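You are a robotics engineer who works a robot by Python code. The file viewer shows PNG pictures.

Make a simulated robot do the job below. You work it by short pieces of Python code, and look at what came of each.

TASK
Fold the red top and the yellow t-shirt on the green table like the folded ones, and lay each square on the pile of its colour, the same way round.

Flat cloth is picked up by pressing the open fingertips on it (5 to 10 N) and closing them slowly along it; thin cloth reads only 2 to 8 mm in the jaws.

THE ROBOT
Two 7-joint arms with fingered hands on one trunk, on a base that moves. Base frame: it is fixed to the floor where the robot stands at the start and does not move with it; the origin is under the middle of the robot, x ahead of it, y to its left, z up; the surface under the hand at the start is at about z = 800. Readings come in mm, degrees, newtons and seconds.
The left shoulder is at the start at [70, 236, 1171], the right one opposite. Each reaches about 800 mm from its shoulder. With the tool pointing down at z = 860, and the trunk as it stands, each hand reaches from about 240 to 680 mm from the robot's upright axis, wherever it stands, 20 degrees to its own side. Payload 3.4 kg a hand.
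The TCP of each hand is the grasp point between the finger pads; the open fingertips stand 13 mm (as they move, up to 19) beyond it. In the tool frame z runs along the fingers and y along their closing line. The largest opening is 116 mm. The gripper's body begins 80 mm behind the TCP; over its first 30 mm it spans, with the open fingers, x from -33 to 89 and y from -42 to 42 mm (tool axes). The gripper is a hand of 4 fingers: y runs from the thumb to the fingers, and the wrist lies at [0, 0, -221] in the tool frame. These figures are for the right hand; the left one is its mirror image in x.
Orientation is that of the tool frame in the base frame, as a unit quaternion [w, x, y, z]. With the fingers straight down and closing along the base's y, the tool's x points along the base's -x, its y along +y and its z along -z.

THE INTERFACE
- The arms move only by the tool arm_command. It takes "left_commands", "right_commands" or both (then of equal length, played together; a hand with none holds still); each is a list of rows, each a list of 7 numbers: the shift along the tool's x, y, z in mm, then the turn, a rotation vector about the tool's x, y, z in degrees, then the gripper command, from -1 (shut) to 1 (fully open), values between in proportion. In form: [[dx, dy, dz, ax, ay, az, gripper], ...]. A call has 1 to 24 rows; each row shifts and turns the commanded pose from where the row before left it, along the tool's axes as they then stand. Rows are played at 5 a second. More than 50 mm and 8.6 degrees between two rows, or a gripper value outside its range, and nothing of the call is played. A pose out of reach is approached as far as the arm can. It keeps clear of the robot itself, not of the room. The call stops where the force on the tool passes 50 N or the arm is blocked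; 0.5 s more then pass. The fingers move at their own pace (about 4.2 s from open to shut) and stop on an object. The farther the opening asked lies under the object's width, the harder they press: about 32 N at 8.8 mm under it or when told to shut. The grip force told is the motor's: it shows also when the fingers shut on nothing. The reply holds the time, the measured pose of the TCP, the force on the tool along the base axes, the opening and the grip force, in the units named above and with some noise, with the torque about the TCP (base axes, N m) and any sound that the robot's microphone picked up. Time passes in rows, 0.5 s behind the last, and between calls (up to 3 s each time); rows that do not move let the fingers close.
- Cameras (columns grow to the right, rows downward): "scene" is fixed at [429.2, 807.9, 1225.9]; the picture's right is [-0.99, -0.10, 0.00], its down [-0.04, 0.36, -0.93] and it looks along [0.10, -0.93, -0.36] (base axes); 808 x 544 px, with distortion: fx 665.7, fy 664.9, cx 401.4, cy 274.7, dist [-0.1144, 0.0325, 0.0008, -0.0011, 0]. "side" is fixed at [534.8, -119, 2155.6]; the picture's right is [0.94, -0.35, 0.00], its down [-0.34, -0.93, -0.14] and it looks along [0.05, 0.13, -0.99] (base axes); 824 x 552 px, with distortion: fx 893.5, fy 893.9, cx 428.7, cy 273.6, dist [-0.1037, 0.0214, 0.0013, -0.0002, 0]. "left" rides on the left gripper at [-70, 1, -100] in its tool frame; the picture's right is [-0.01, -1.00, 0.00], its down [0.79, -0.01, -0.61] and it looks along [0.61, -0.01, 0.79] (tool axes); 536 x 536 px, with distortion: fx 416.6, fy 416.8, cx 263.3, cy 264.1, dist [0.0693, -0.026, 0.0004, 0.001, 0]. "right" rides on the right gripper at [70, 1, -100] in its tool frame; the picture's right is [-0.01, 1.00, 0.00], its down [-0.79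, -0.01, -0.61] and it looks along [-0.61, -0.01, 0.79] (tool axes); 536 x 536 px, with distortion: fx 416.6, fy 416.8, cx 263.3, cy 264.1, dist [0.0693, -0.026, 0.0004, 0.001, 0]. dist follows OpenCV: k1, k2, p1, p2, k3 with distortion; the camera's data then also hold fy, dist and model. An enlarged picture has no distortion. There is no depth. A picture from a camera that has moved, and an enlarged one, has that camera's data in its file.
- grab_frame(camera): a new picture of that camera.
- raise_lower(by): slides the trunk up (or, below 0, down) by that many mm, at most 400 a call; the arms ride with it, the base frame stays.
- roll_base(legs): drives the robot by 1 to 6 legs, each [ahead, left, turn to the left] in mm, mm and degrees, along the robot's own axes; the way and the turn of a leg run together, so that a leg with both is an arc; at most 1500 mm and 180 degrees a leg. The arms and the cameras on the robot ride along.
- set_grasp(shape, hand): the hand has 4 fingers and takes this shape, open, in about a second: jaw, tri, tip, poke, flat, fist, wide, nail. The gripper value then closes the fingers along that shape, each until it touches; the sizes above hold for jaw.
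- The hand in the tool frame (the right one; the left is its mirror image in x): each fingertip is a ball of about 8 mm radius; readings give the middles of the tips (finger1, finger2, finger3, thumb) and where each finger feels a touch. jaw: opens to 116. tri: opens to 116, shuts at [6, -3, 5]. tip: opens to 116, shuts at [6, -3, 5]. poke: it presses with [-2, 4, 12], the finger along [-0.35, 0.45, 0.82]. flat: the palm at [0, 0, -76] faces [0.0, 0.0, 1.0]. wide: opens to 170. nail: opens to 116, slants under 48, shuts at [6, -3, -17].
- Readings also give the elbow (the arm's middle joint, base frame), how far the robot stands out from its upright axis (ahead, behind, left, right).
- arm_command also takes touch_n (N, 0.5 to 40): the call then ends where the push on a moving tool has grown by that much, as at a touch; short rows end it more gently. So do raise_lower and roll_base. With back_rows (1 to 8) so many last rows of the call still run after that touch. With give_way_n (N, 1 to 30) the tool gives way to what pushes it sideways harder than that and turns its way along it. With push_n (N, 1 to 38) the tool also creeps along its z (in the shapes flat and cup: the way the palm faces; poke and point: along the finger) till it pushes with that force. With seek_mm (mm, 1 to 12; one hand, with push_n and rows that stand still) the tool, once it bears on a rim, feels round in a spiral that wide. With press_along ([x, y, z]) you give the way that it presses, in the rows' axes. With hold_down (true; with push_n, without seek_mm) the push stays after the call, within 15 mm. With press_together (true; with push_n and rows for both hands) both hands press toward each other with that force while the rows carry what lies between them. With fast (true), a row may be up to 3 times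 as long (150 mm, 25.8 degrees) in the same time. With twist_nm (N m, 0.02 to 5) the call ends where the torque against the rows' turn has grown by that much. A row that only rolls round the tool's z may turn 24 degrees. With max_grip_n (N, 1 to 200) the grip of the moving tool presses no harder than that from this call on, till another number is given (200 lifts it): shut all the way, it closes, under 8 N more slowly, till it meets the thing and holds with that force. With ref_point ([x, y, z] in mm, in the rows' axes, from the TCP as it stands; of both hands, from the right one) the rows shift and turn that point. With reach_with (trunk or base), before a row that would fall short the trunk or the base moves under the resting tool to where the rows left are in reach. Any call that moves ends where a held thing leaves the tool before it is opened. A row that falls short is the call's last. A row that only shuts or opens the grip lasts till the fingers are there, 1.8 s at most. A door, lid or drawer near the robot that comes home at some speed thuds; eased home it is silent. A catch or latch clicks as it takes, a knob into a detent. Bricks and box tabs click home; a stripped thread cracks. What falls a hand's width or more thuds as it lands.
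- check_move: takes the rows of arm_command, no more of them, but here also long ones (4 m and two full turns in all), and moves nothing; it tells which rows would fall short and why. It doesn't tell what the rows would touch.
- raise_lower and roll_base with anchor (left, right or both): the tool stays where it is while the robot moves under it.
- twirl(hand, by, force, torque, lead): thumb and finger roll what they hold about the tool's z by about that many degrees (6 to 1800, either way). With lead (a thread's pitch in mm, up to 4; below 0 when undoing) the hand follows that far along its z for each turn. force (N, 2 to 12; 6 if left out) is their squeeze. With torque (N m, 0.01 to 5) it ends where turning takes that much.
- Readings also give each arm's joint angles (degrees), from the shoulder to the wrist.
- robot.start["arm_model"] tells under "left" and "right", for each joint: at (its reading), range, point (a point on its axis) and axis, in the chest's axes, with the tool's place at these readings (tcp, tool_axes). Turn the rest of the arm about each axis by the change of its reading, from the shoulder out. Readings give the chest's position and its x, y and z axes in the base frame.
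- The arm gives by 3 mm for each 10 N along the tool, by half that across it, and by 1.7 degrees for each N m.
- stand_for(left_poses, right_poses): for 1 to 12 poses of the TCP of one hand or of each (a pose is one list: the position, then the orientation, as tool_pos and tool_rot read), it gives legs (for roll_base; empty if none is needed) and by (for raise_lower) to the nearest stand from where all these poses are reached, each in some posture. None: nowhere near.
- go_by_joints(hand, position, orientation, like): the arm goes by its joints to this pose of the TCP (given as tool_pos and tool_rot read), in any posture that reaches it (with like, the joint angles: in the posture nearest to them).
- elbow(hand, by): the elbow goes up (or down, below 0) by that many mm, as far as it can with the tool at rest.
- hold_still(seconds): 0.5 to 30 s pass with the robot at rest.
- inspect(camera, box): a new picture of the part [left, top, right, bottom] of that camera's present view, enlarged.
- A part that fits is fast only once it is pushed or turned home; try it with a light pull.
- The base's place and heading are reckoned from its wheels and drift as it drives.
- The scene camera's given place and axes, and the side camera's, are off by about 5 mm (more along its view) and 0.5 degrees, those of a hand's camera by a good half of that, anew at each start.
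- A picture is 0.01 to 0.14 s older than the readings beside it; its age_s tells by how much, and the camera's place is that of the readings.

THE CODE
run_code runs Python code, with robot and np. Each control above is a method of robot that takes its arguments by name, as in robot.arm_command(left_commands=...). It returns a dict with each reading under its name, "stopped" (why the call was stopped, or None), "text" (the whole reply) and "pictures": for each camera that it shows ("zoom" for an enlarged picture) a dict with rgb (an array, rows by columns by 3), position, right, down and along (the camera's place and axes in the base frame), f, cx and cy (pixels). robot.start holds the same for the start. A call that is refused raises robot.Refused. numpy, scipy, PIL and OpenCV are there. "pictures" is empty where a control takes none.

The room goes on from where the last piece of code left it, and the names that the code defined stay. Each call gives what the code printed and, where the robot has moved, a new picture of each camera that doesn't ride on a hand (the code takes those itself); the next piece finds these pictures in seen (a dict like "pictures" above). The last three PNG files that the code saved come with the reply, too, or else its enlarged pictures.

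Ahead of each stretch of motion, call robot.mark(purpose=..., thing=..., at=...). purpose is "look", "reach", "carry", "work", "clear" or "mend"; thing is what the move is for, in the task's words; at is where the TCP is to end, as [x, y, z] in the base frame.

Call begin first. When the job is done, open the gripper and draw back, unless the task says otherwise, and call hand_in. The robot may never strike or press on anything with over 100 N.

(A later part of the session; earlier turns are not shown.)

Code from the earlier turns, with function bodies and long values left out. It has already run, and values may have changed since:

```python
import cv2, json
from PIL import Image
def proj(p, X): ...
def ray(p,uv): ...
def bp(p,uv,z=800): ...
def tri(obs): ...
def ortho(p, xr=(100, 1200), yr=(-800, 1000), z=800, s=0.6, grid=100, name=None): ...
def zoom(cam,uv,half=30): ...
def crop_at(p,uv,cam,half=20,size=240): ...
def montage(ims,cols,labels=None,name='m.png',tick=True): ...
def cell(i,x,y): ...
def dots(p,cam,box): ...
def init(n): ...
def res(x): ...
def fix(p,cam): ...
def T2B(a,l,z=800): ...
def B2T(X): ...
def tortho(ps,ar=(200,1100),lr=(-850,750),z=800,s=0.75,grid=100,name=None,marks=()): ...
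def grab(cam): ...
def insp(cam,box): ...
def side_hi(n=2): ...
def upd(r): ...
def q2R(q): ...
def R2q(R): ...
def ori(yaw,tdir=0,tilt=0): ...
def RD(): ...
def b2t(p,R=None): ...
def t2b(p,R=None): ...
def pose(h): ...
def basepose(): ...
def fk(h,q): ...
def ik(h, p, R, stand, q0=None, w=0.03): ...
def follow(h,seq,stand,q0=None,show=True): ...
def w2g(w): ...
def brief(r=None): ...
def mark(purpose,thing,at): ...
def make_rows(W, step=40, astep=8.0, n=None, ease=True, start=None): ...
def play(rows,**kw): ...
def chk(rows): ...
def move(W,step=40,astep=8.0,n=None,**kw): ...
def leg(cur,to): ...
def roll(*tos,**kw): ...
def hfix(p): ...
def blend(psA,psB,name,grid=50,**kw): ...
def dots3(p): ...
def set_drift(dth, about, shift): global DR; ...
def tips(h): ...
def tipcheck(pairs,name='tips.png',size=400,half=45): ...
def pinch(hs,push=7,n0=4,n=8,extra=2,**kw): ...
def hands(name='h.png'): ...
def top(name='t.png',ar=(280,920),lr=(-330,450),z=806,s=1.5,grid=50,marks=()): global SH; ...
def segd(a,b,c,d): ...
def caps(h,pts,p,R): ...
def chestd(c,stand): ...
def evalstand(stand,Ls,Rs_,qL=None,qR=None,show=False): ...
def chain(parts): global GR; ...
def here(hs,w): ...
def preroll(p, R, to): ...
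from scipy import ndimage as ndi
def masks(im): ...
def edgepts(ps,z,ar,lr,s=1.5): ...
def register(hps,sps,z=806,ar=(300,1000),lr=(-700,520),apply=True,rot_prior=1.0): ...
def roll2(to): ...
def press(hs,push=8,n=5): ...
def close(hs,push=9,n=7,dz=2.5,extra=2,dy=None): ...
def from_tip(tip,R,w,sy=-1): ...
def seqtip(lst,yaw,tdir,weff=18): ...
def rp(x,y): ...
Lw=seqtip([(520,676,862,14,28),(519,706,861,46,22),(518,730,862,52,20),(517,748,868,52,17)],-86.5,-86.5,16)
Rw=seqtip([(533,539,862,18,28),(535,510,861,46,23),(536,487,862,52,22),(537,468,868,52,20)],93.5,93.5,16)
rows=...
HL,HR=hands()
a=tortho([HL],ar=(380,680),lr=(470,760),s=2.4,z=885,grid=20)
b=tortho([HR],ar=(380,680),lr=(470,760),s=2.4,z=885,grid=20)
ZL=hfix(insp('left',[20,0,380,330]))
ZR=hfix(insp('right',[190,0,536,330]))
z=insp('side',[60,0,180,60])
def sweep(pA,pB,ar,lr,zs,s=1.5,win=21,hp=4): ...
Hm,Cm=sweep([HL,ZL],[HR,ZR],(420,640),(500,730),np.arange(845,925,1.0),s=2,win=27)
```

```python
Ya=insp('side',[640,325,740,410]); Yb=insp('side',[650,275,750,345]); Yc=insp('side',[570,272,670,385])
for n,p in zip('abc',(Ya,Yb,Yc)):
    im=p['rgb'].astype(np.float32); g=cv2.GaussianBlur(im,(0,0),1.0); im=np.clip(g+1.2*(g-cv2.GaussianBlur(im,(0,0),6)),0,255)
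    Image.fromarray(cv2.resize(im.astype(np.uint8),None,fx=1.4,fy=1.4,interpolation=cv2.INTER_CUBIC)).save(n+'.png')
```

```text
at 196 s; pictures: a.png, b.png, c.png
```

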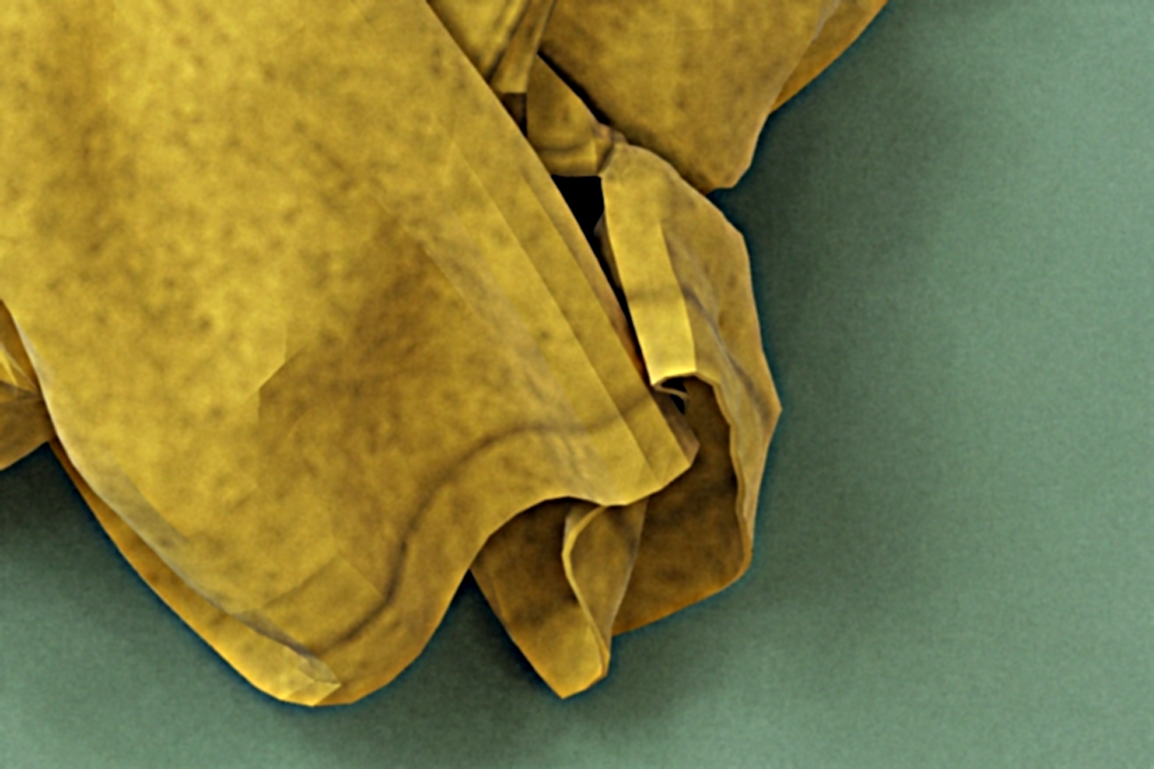

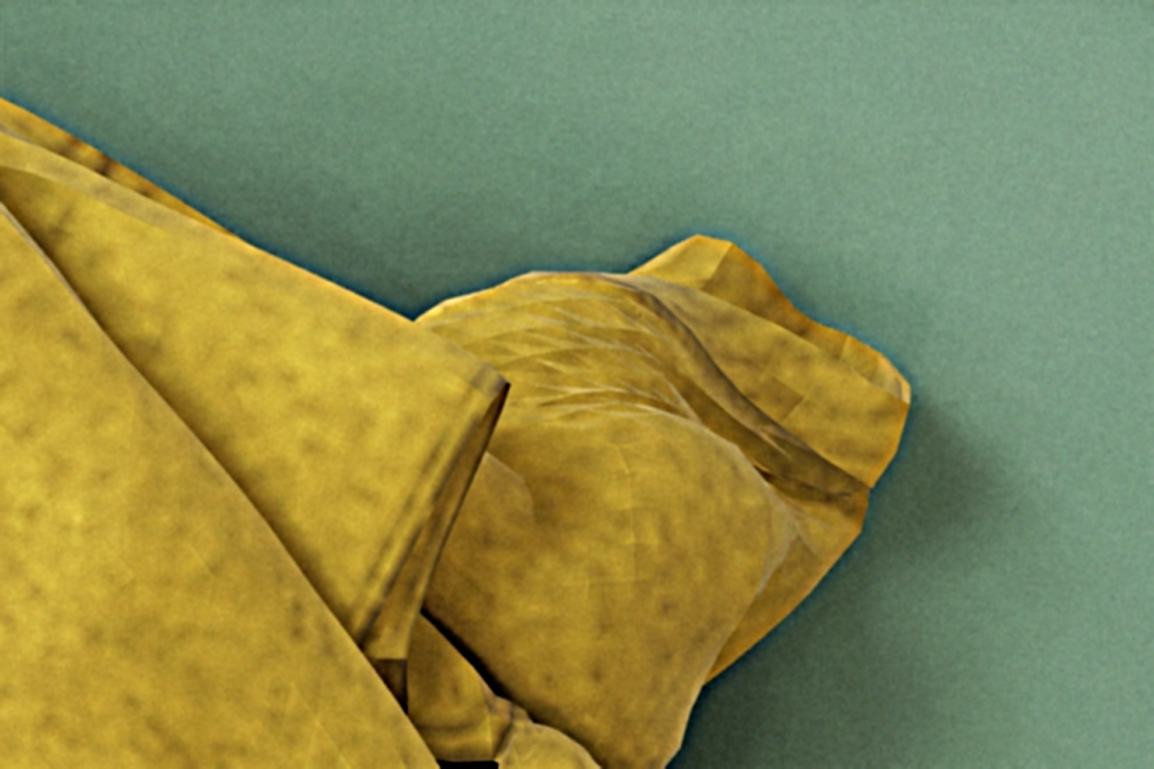

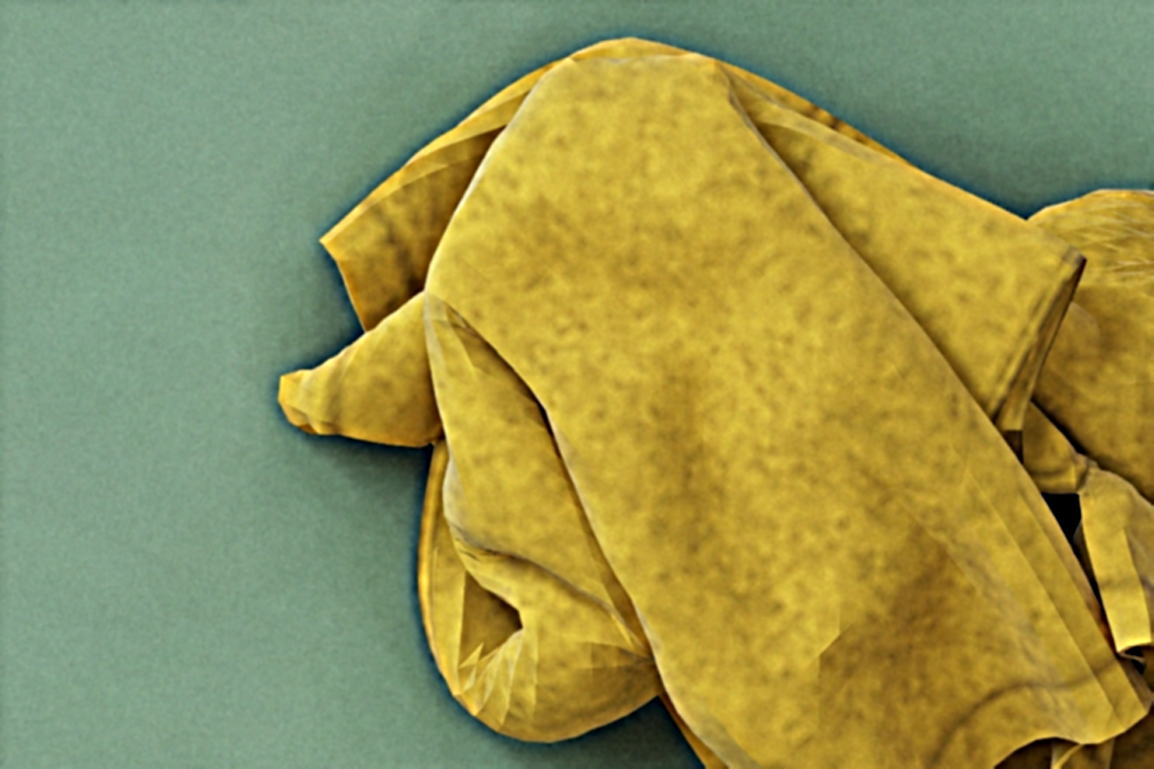

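```python
S_Y=(195,-370,0)
mark('reach','yellow t-shirt',(640,-290,985))
pl,Rl=preroll((640,-285,990),ori(-95,-95,8),S_Y); pr,Rr=preroll((660,-510,990),ori(100,100,8),S_Y)
rows,_=make_rows({'left':[(pl,Rl,90)],'right':[(pr,Rr,90)]},step=32); chk(rows); r=play(rows)
a_,b_=hands('h0.png')
r=roll2(S_Y); brief(); HL,HR=hands()
tipcheck([('left','scene'),('left','side'),('right','scene'),('right','side')])
```

```text
7 rows; every row is in reach
left fingertips at the last pose, as now bent (base frame): [[308.0, 591.0, 992.0], [339.0, 612.0, 992.0], [280.0, 698.0, 978.0], [249.0, 677.0, 978.0]]
right fingertips at the last pose, as now bent (base frame): [[399.0, 505.0, 993.0], [424.0, 534.0, 992.0], [504.0, 466.0, 977.0], [479.0, 437.0, 978.0]]
left [ 624.7 -285.6  989.8] yaw -96 z [-0.02 -0.14 -0.99] w 90.9 gf 0.1 F [-0.4 -0.9  0. ] q [ 89.  38. -82. 106.  95. -90. -27.]
right [ 638.5 -509.3  989.9] yaw 98 z [-0.03  0.14 -0.99] w 90.5 gf 0.0 F [-1.  -0.4  0.4] q [ 93.  46. -88. 103.  99. -88. -42.]
t 202.8 base [ 174.1 -362.1   -1.6] chest z 1174.4 stopped: None
at 203 s; pictures: scene, side, h0.png, h.png, tips.png
```

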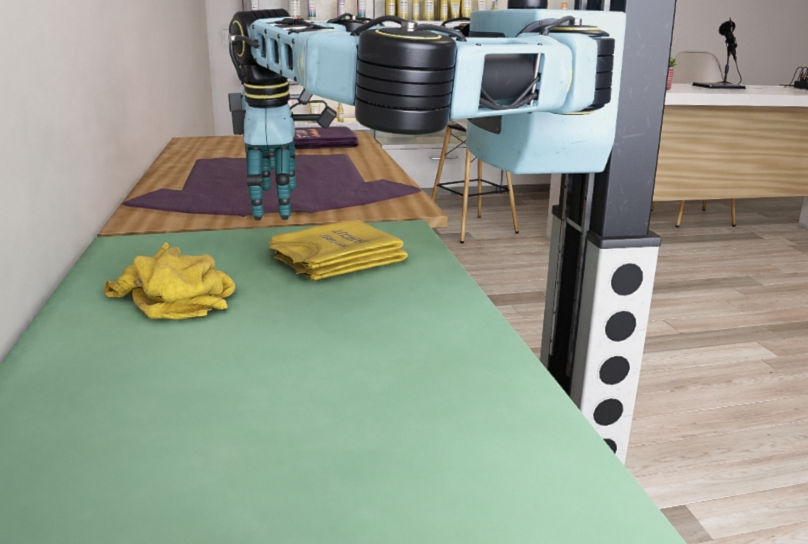

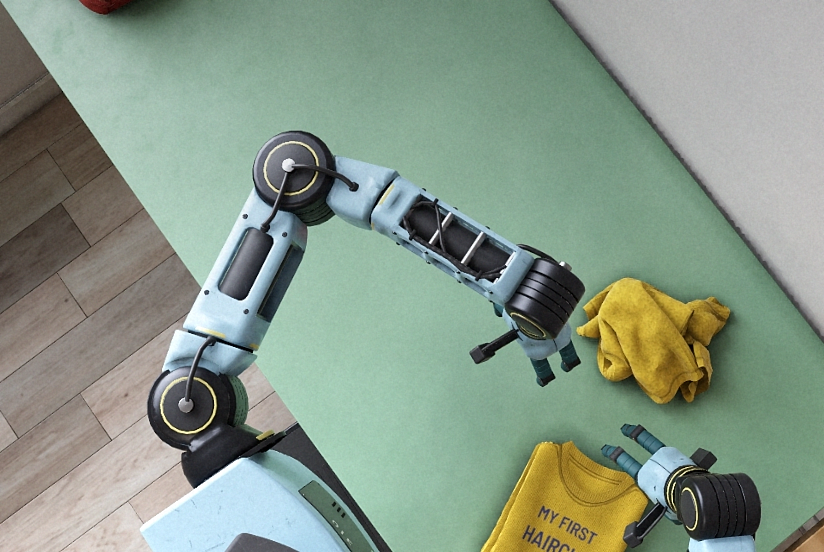

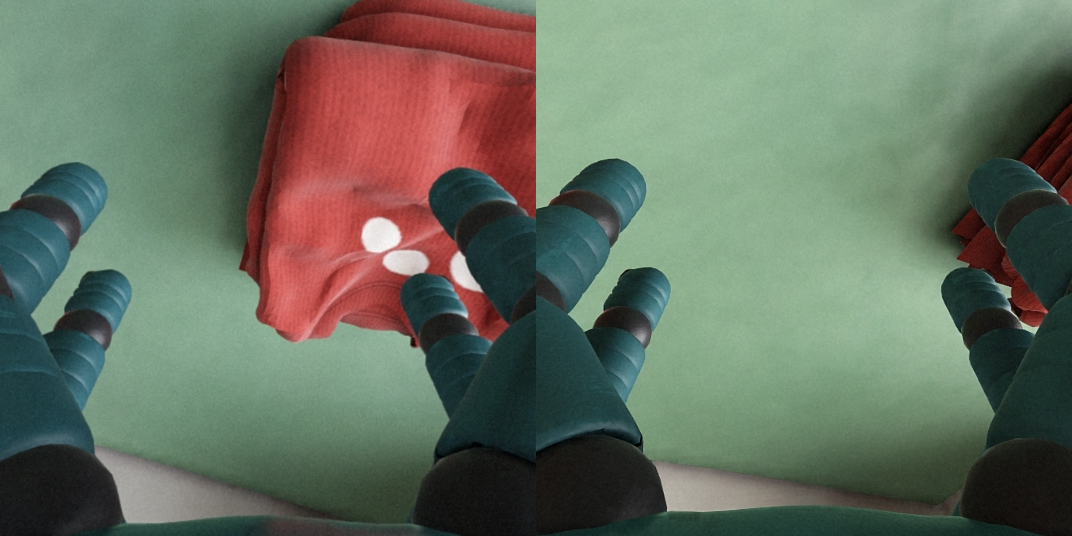

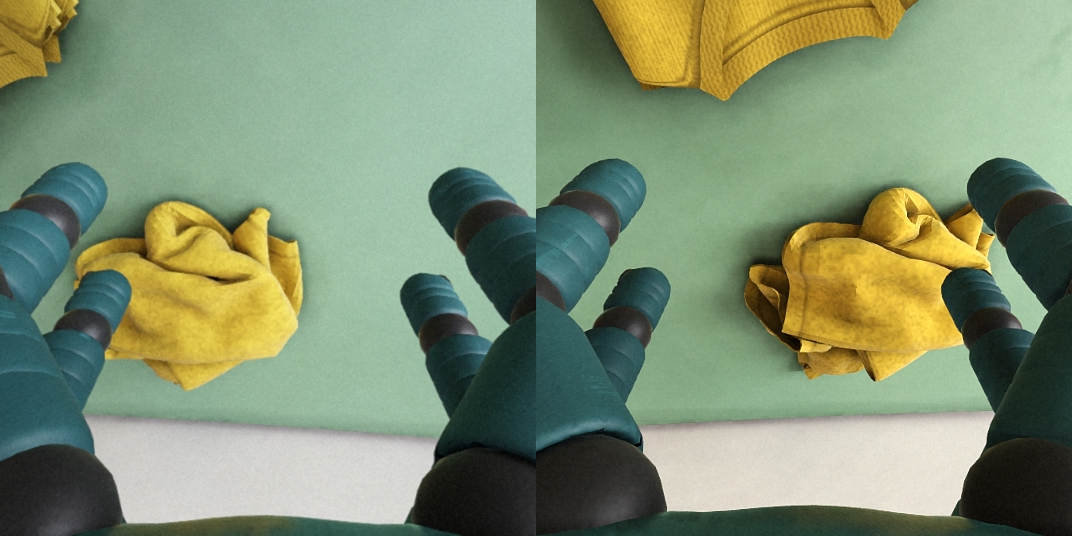

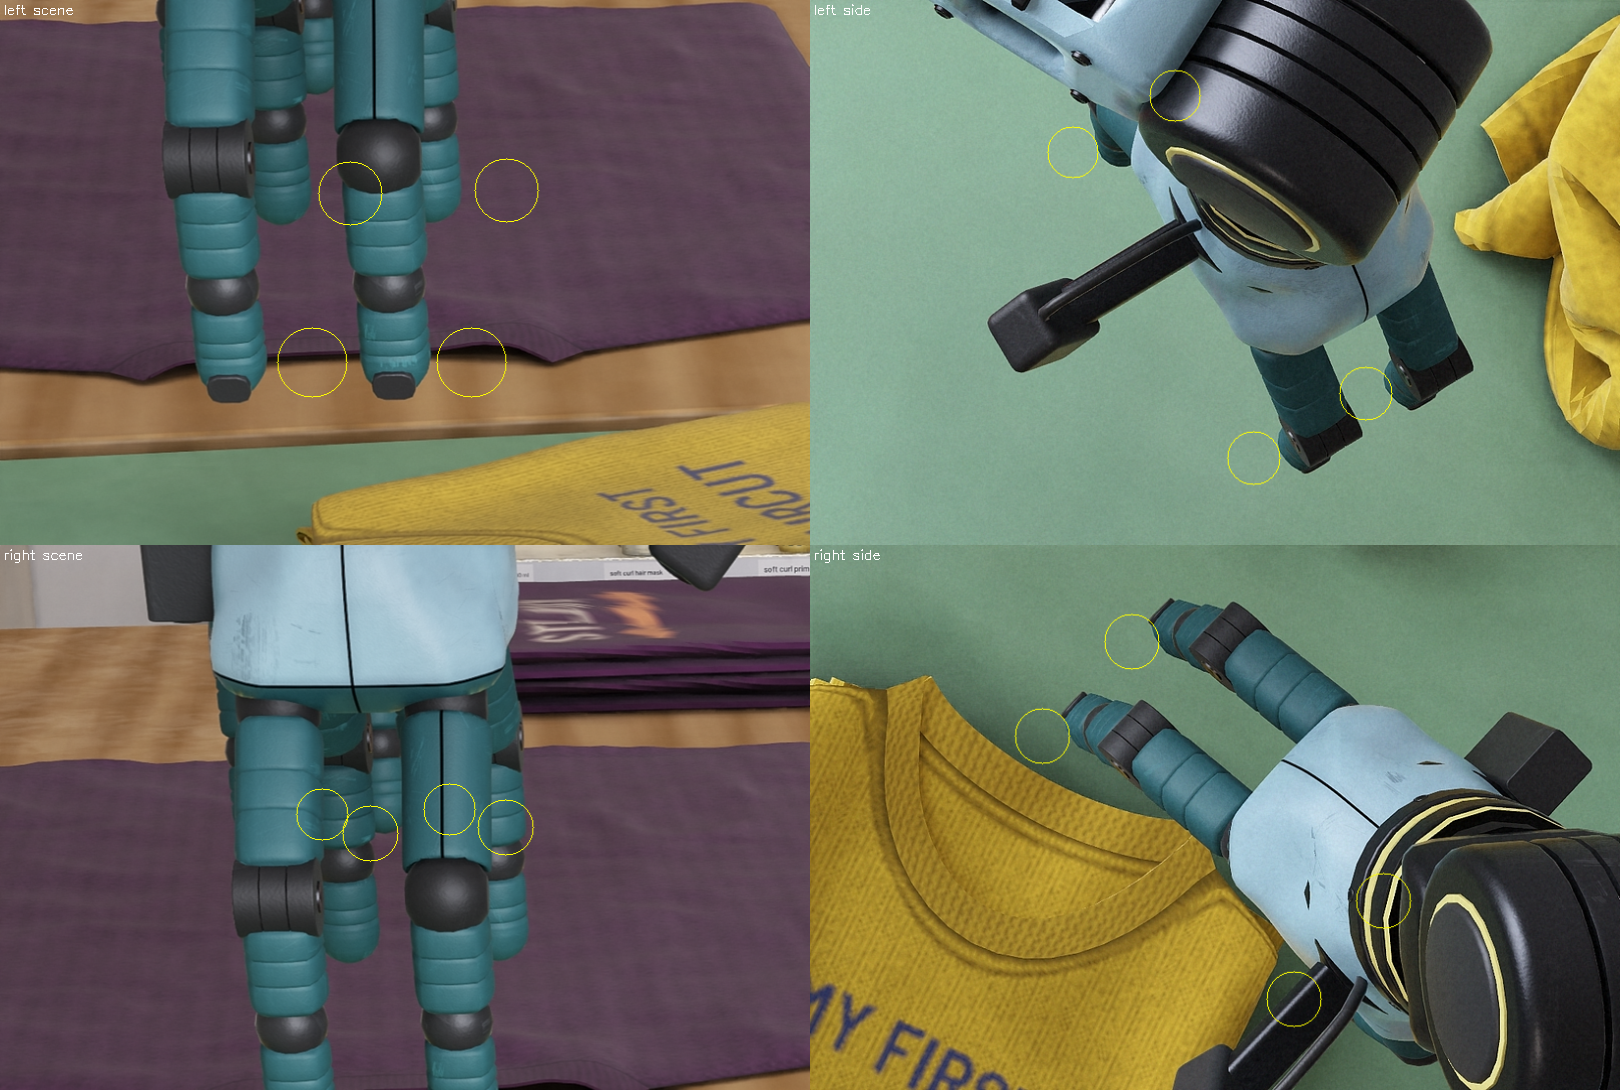

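```python
set_drift(0,(0,0),(17.5,2)); brief()
HL,HR=hands()
ZL=hfix(insp('left',[70,180,320,400])); ZR=hfix(insp('right',[195,170,470,395]))
ZL2=hfix(insp('left',[200,190,320,330])); ZR2=hfix(insp('right',[195,245,335,390]))
f=lambda p,k:cv2.resize(p['rgb'][::-1,::-1],None,fx=k,fy=k,interpolation=cv2.INTER_CUBIC)
montage([f(ZL,1.5),f(ZR,1.5)],2,name='a.png',tick=False); montage([f(ZL2,1.5),f(ZR2,1.5)],2,name='b.png',tick=False)
tipcheck([('left','scene'),('right','side')])
```

```text
left [ 642.2 -283.6  989.8] yaw -96 z [-0.02 -0.14 -0.99] w 90.9 gf 0.1 F [-0.4 -0.9  0. ] q [ 89.  38. -82. 106.  95. -90. -27.]
right [ 656.  -507.3  989.9] yaw 98 z [-0.03  0.14 -0.99] w 90.5 gf 0.0 F [-1.  -0.4  0.4] q [ 93.  46. -88. 103.  99. -88. -42.]
t 202.8 base [ 191.6 -360.1   -1.6] chest z 1174.4 stopped: None
at 203 s; pictures: a.png, b.png, tips.png
```

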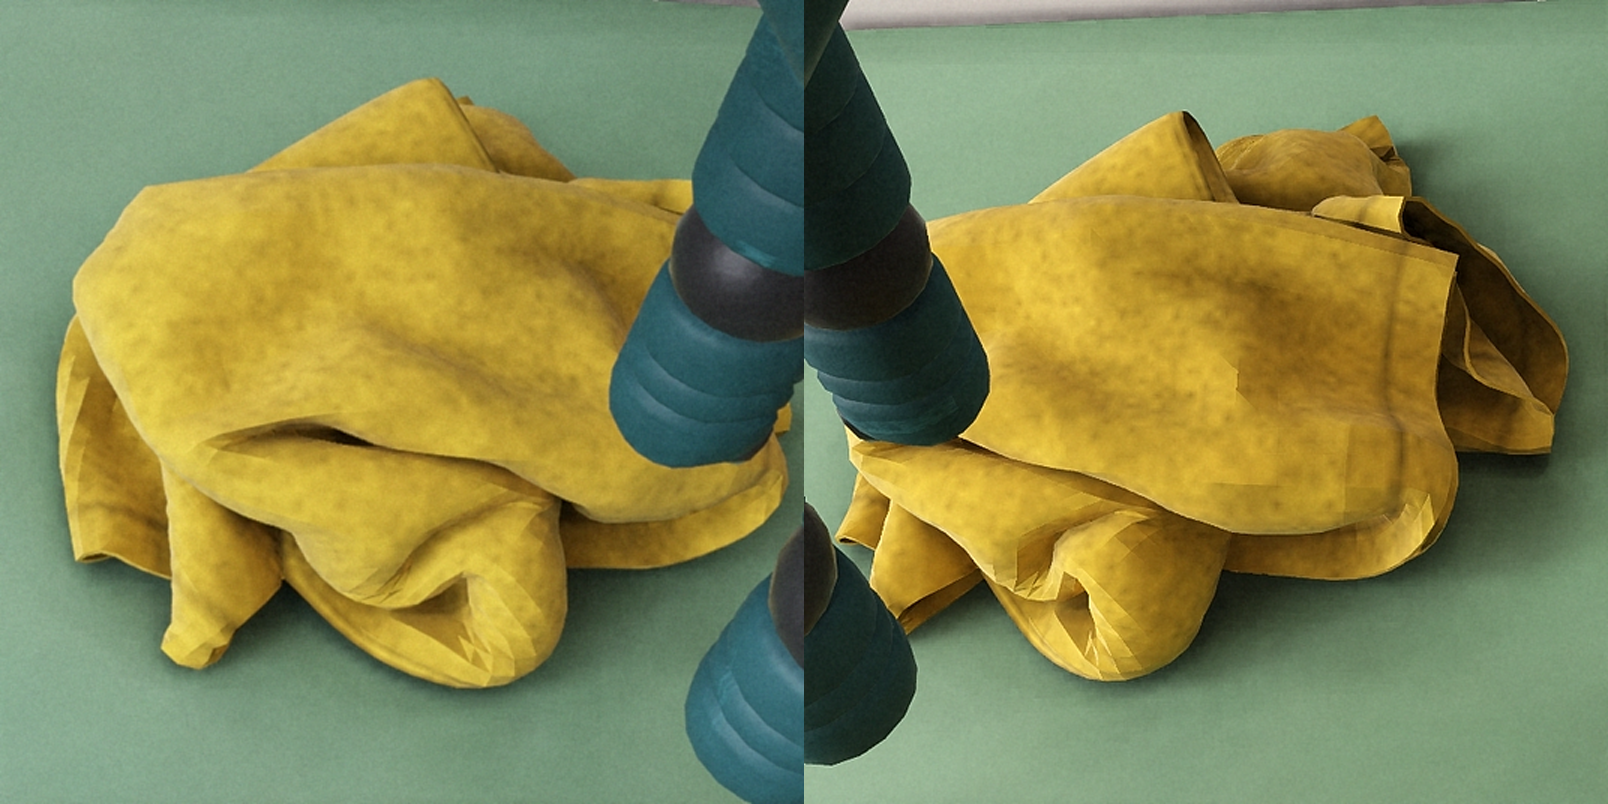

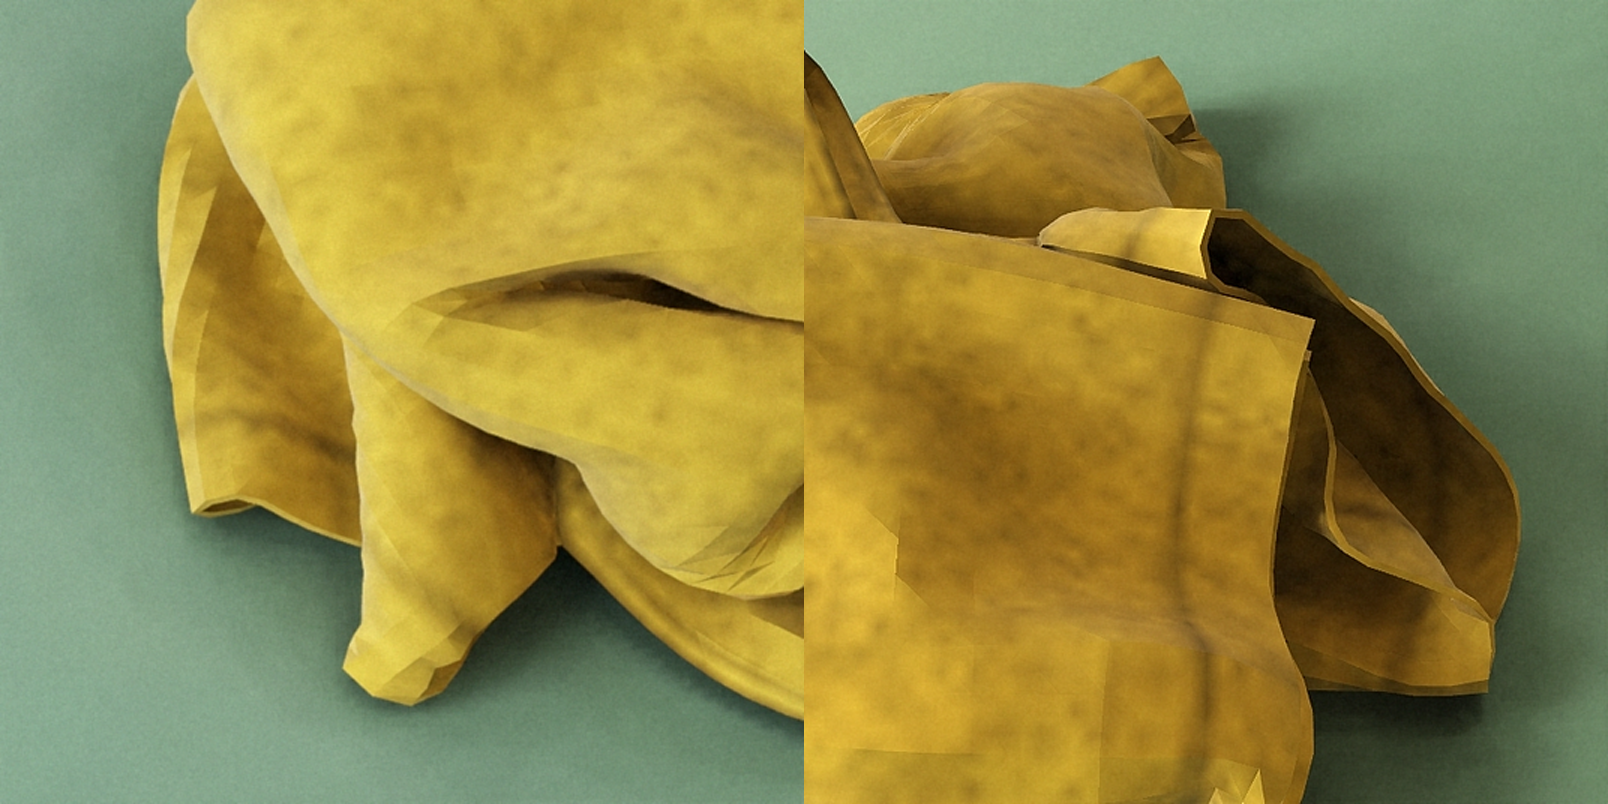

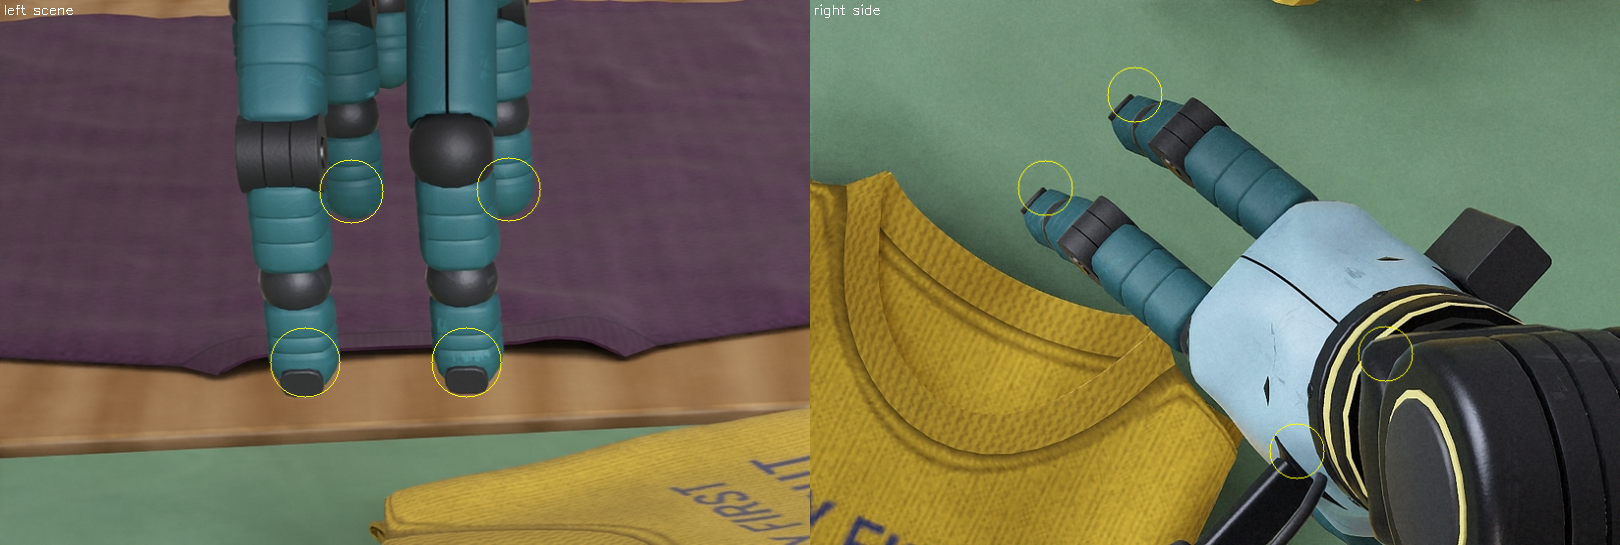

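```python
set_drift(-0.9,pose('left')[0][:2],(0,0))
HL,HR=hands(); ZR=hfix(insp('right',[195,170,470,395]))
zr=lambda x,y:(535-(x-804)/1.5,535-y/1.5)
ya=lambda x,y:(x/1.4,y/1.4)
for n,o in [('hem far corner',[(ZR,zr(1455,255)),(Ya,ya(697,447))]),('underarm1',[(ZR,zr(1402,200)),(Ya,ya(655,383))]),('sl corner',[(ZR,zr(1550,452)),(Ya,ya(565,696))]),('hem near',[(ZR,zr(1432,510)),(Ya,ya(338,686))])]:
    X,e=tri(o); print(n,np.round(B2T(X),1),np.round(e,1))
top(ar=(680,960),lr=(-560,-280),z=830,s=3,grid=20)
```

```text
hem far corner [ 821.7 -484.5  862.1] [2.5 2.5]
underarm1 [ 818.5 -471.4  882.9] [0.1 0.1]
sl corner [ 788.6 -509.7  820.4] [3. 3.]
hem near [ 754.8 -482.8  841.4] [2.6 2.6]
at 203 s; pictures: h.png, t.png
```

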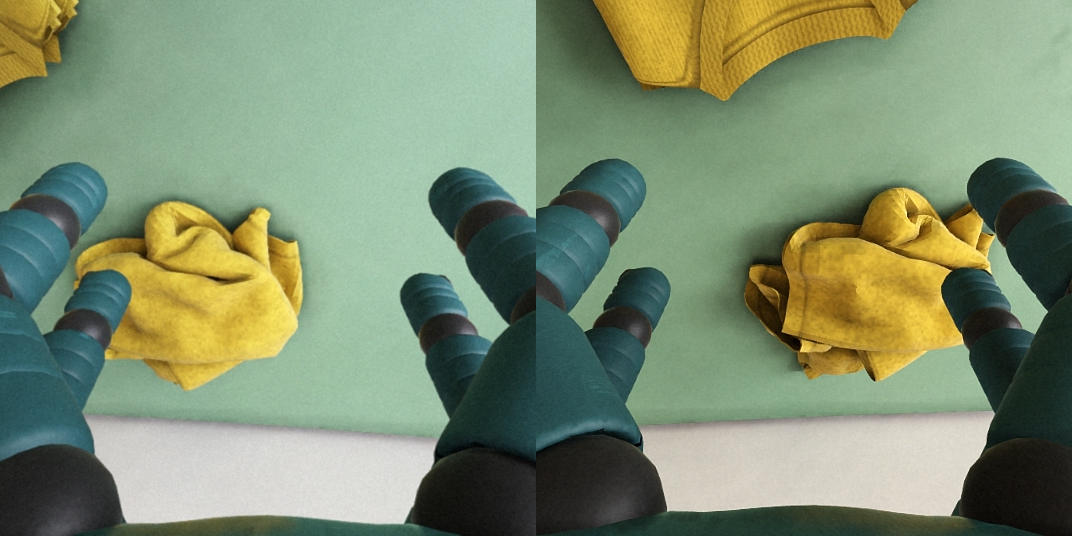

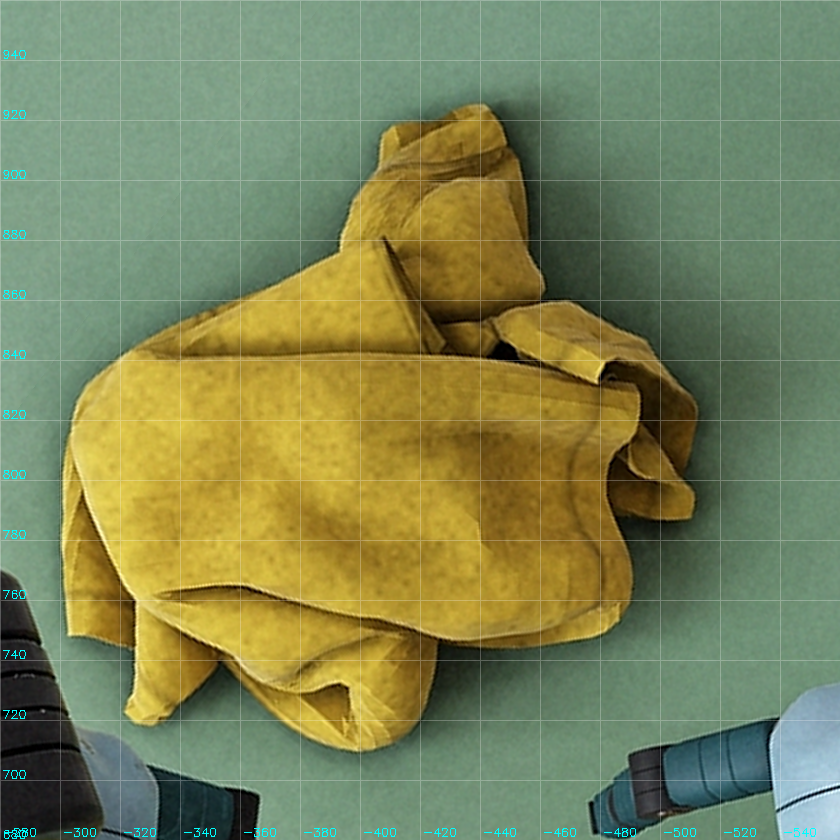

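```python
mark('reach','yellow t-shirt',(757,-462,816))
W={'right':[((735,-472,930),ori(160,0,6),44),((754,-462,875),ori(180,0,8),34),((755,-462,828),ori(180,0,8),34)],
   'left':[((645,-170,995),ori(-130),60),((645,-125,995),ori(-145),60),((645,-110,995),ori(-150),60)]}
rows,_=make_rows(W,step=26); chk(rows); r=play(rows)
r=press(['right'],push=6,n=5); brief(); print(np.round(tips('right'))); hands('h0.png')
r=close(['right'],push=7,dz=3); brief(); hands();
```

```text
13 rows; every row is in reach
left fingertips at the last pose, as now bent (base frame): [[592.0, 57.0, 990.0], [621.0, 31.0, 990.0], [691.0, 111.0, 991.0], [663.0, 135.0, 991.0]]
right fingertips at the last pose, as now bent (base frame): [[815.0, -250.0, 816.0], [803.0, -214.0, 816.0], [902.0, -180.0, 831.0], [914.0, -216.0, 831.0]]
left [ 645.2 -111.1  995.3] yaw -150 z [ 0. -0. -1.] w 59.8 gf 0.1 F [-0.2 -1.  -0.2] q [ 89.  63. -81. 113.  93. -97. -98.]
right [ 755.3 -462.6  824. ] yaw 180 z [ 0.14  0.   -0.99] w 33.8 gf 0.1 F [-0.6 -0.5  1.2] q [  80.   21.  -99.   73.   78.  -70. -127.]
t 207.7 base [ 190.4 -353.2   -2.5] chest z 1174.3 stopped: None
[[ 731. -482.  815.]
 [ 731. -443.  816.]
 [ 781. -444.  822.]
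 [ 781. -481.  822.]]
right tips [[753.0, -482.0, 814.0], [751.0, -444.0, 812.0], [766.0, -444.0, 815.0], [767.0, -482.0, 814.0]] [[19.2, 4.7, 0.4], [-18.3, 7.0, 1.8], [-18.8, -8.2, 1.1], [19.2, -9.3, 2.0]]
left [ 644.8 -111.   995.4] yaw -150 z [ 0.  0. -1.] w 59.8 gf 0.1 F [ 0.6 -1.1 -0.3] q [ 89.  63. -81. 113.  93. -97. -98.]
right [ 757.7 -462.3  814.9] yaw 180 z [ 0.15  0.01 -0.99] w 12.9 gf 32.3 F [-0.3 -0.5  7.5] q [  79.   20.  -99.   71.   78.  -69. -128.]
t 213.0 base [ 190.4 -353.2   -2.5] chest z 1174.3 stopped: None
at 213 s; pictures: scene, side, h0.png, h.png
```

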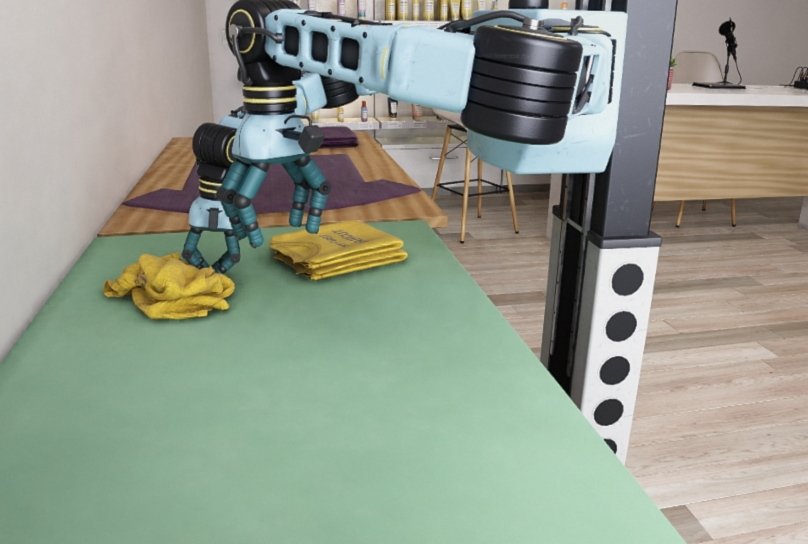

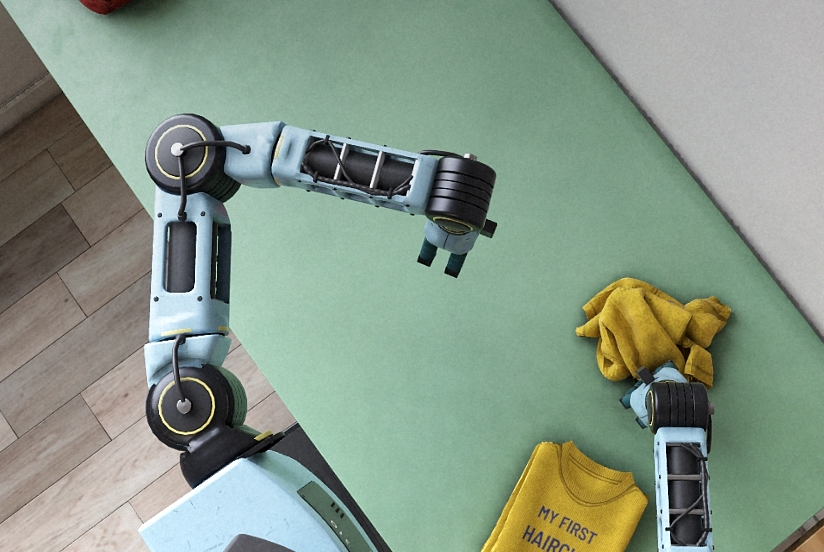

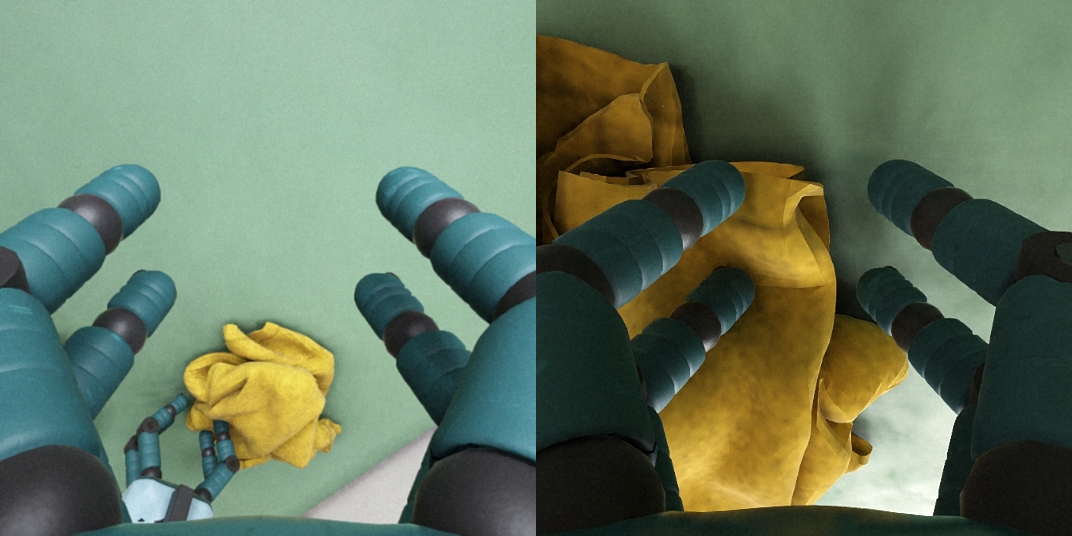

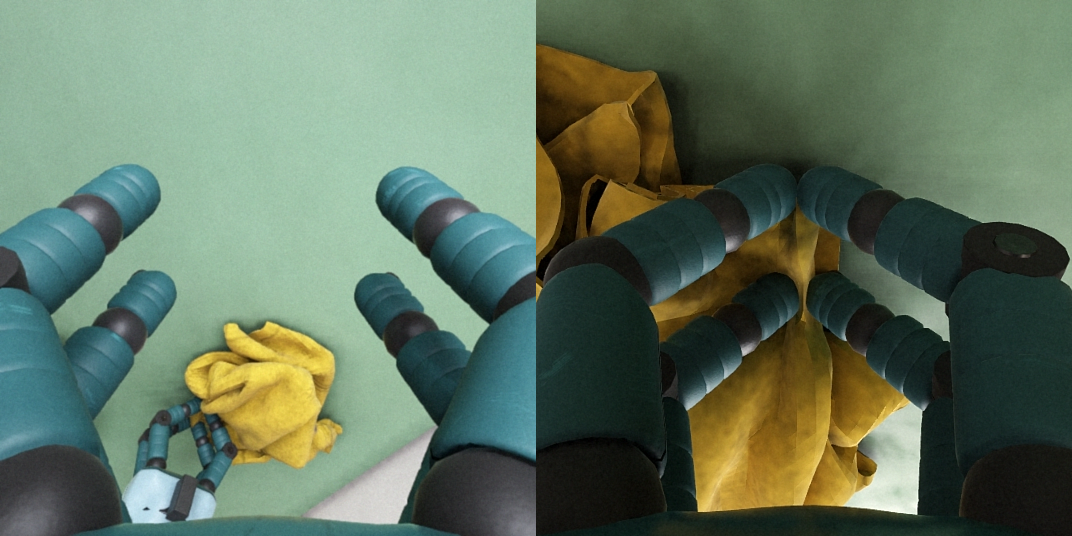

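```python
brief()
mark('work','yellow t-shirt',(780,-385,1290))
W={'right':[((762,-450,900),ori(180,0,14)),((778,-405,1060),ori(180,0,30)),((782,-388,1200),ori(180,0,45)),((780,-385,1290),ori(180,0,55))]}
rows,_=make_rows(W,step=32); chk(rows); r=play(rows); brief()
r=upd(robot.hold_still(seconds=1.0))
HL,HR=hands()
sc=insp('scene',[60,0,380,340]); Image.fromarray(cv2.resize(sc['rgb'],None,fx=1.4,fy=1.4)).save('a.png')
```

```text
left [ 644.8 -111.   995.4] yaw -150 z [ 0.  0. -1.] w 59.8 gf 0.1 F [ 0.6 -1.1 -0.3] q [ 89.  63. -81. 113.  93. -97. -98.]
right [ 757.7 -462.3  814.9] yaw 180 z [ 0.15  0.01 -0.99] w 12.9 gf 32.3 F [-0.3 -0.5  7.5] q [  79.   20.  -99.   71.   78.  -69. -128.]
t 213.0 base [ 190.4 -353.2   -2.5] chest z 1174.3 stopped: None
16 rows; every row is in reach
right fingertips at the last pose, as now bent (base frame): [[862.0, -149.0, 1282.0], [849.0, -113.0, 1280.0], [858.0, -110.0, 1293.0], [871.0, -146.0, 1294.0]]
left [ 644.9 -110.9  995.3] yaw -150 z [ 0. -0. -1.] w 59.8 gf 0.1 F [-0.4 -0.8 -0.6] q [ 89.  63. -81. 113.  93. -97. -98.]
right [ 781.2 -382.7 1286.3] yaw -179 z [ 0.81 -0.   -0.58] w 12.6 gf 32.2 F [-1.9 -5.1 -3.2] q [ 120.   16.  -83.   85.   68.  -86. -114.]
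t 217.6 base [ 190.4 -353.2   -2.5] chest z 1175.0 stopped: None
at 219 s; pictures: scene, side, h.png, a.png
```

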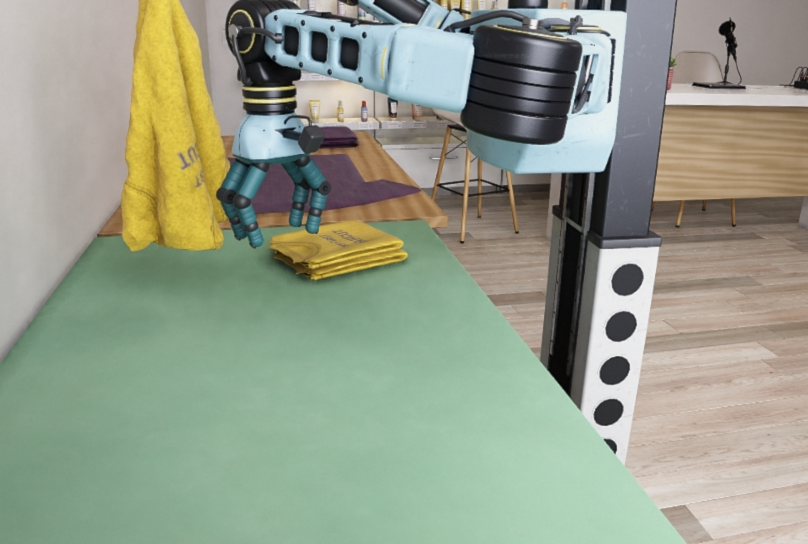

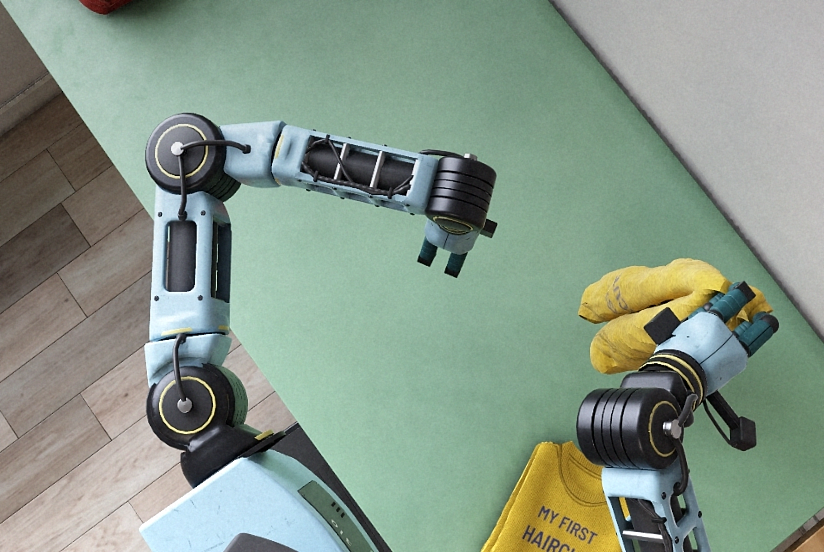

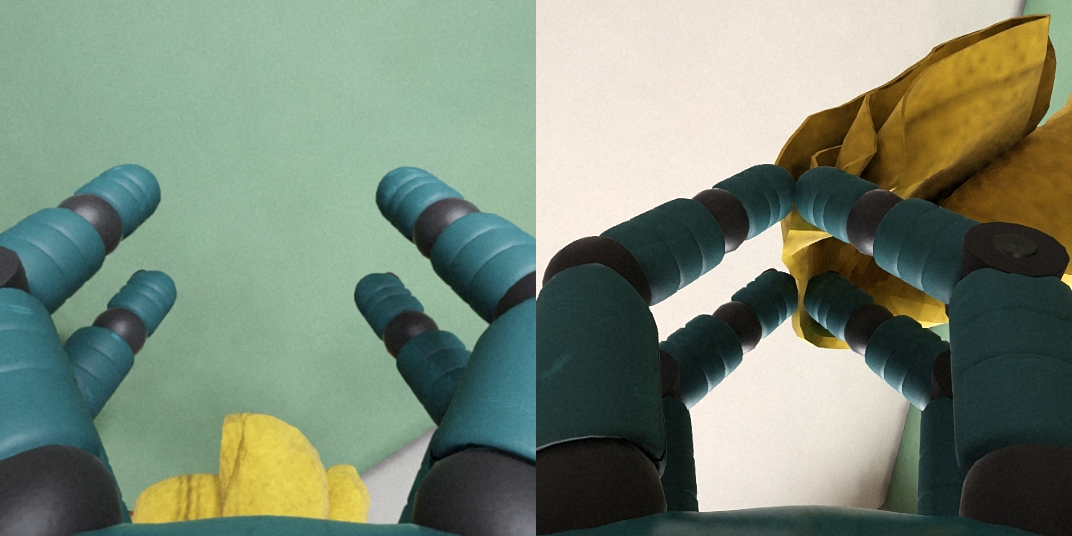

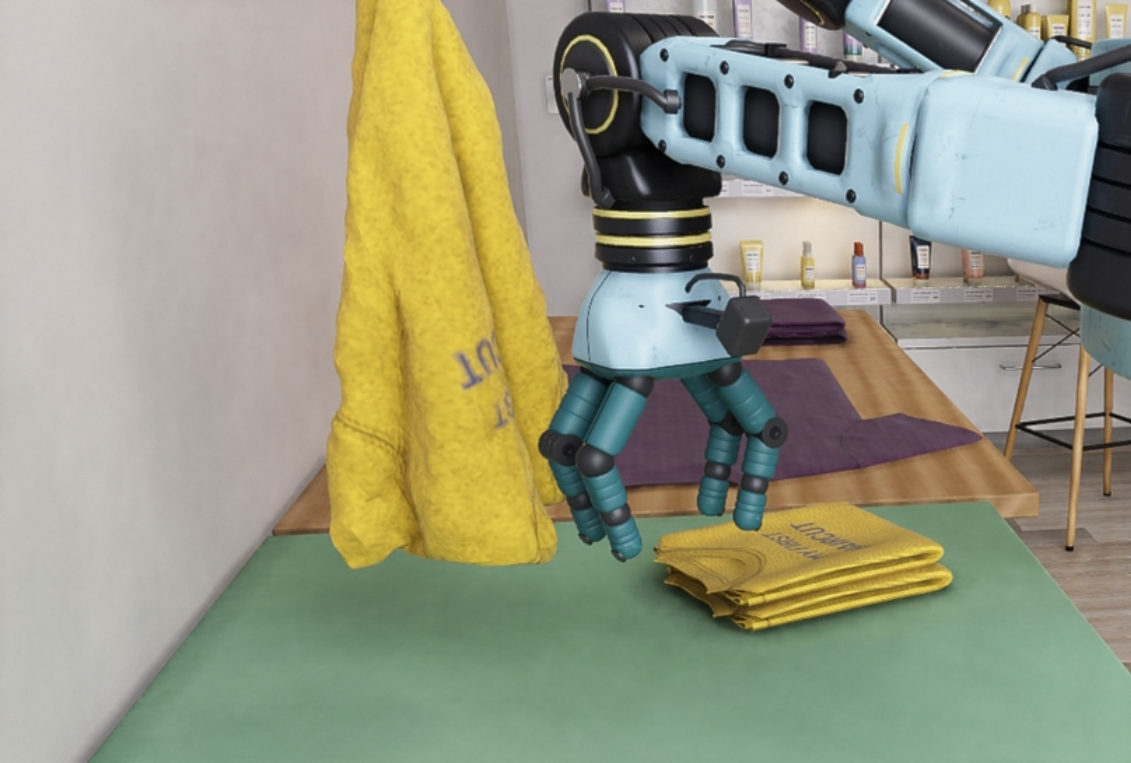

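```python
mark('carry','yellow t-shirt',(470,-60,1240))
r=roll2((110,-30,0)); brief()
W={'right':[((640,-60,1275),ori(120,0,46)),((550,-60,1255),ori(60,0,40)),((470,-60,1240),ori(0,0,38))]}
rows,_=make_rows(W,step=30,astep=8.2); chk(rows)
```

```text
left [554.5 235.7 995.8] yaw -147 z [ 0.  0. -1.] w 59.8 gf 0.0 F [-0.1 -0.6 -0.7] q [ 89.  63. -81. 113.  93. -97. -98.]
right [ 705.3  -29.7 1286.5] yaw -177 z [ 0.81  0.04 -0.58] w 12.6 gf 32.0 F [-1.6 -4.5 -2.8] q [ 120.   16.  -83.   85.   68.  -86. -114.]
t 221.8 base [119.4 -25.6   0.4] chest z 1175.0 stopped: None
23 rows; every row is in reach
right fingertips at the last pose, as now bent (base frame): [[456.0, 100.0, 1241.0], [470.0, 64.0, 1243.0], [459.0, 61.0, 1232.0], [446.0, 95.0, 1232.0]]
at 222 s; pictures: scene, side
```

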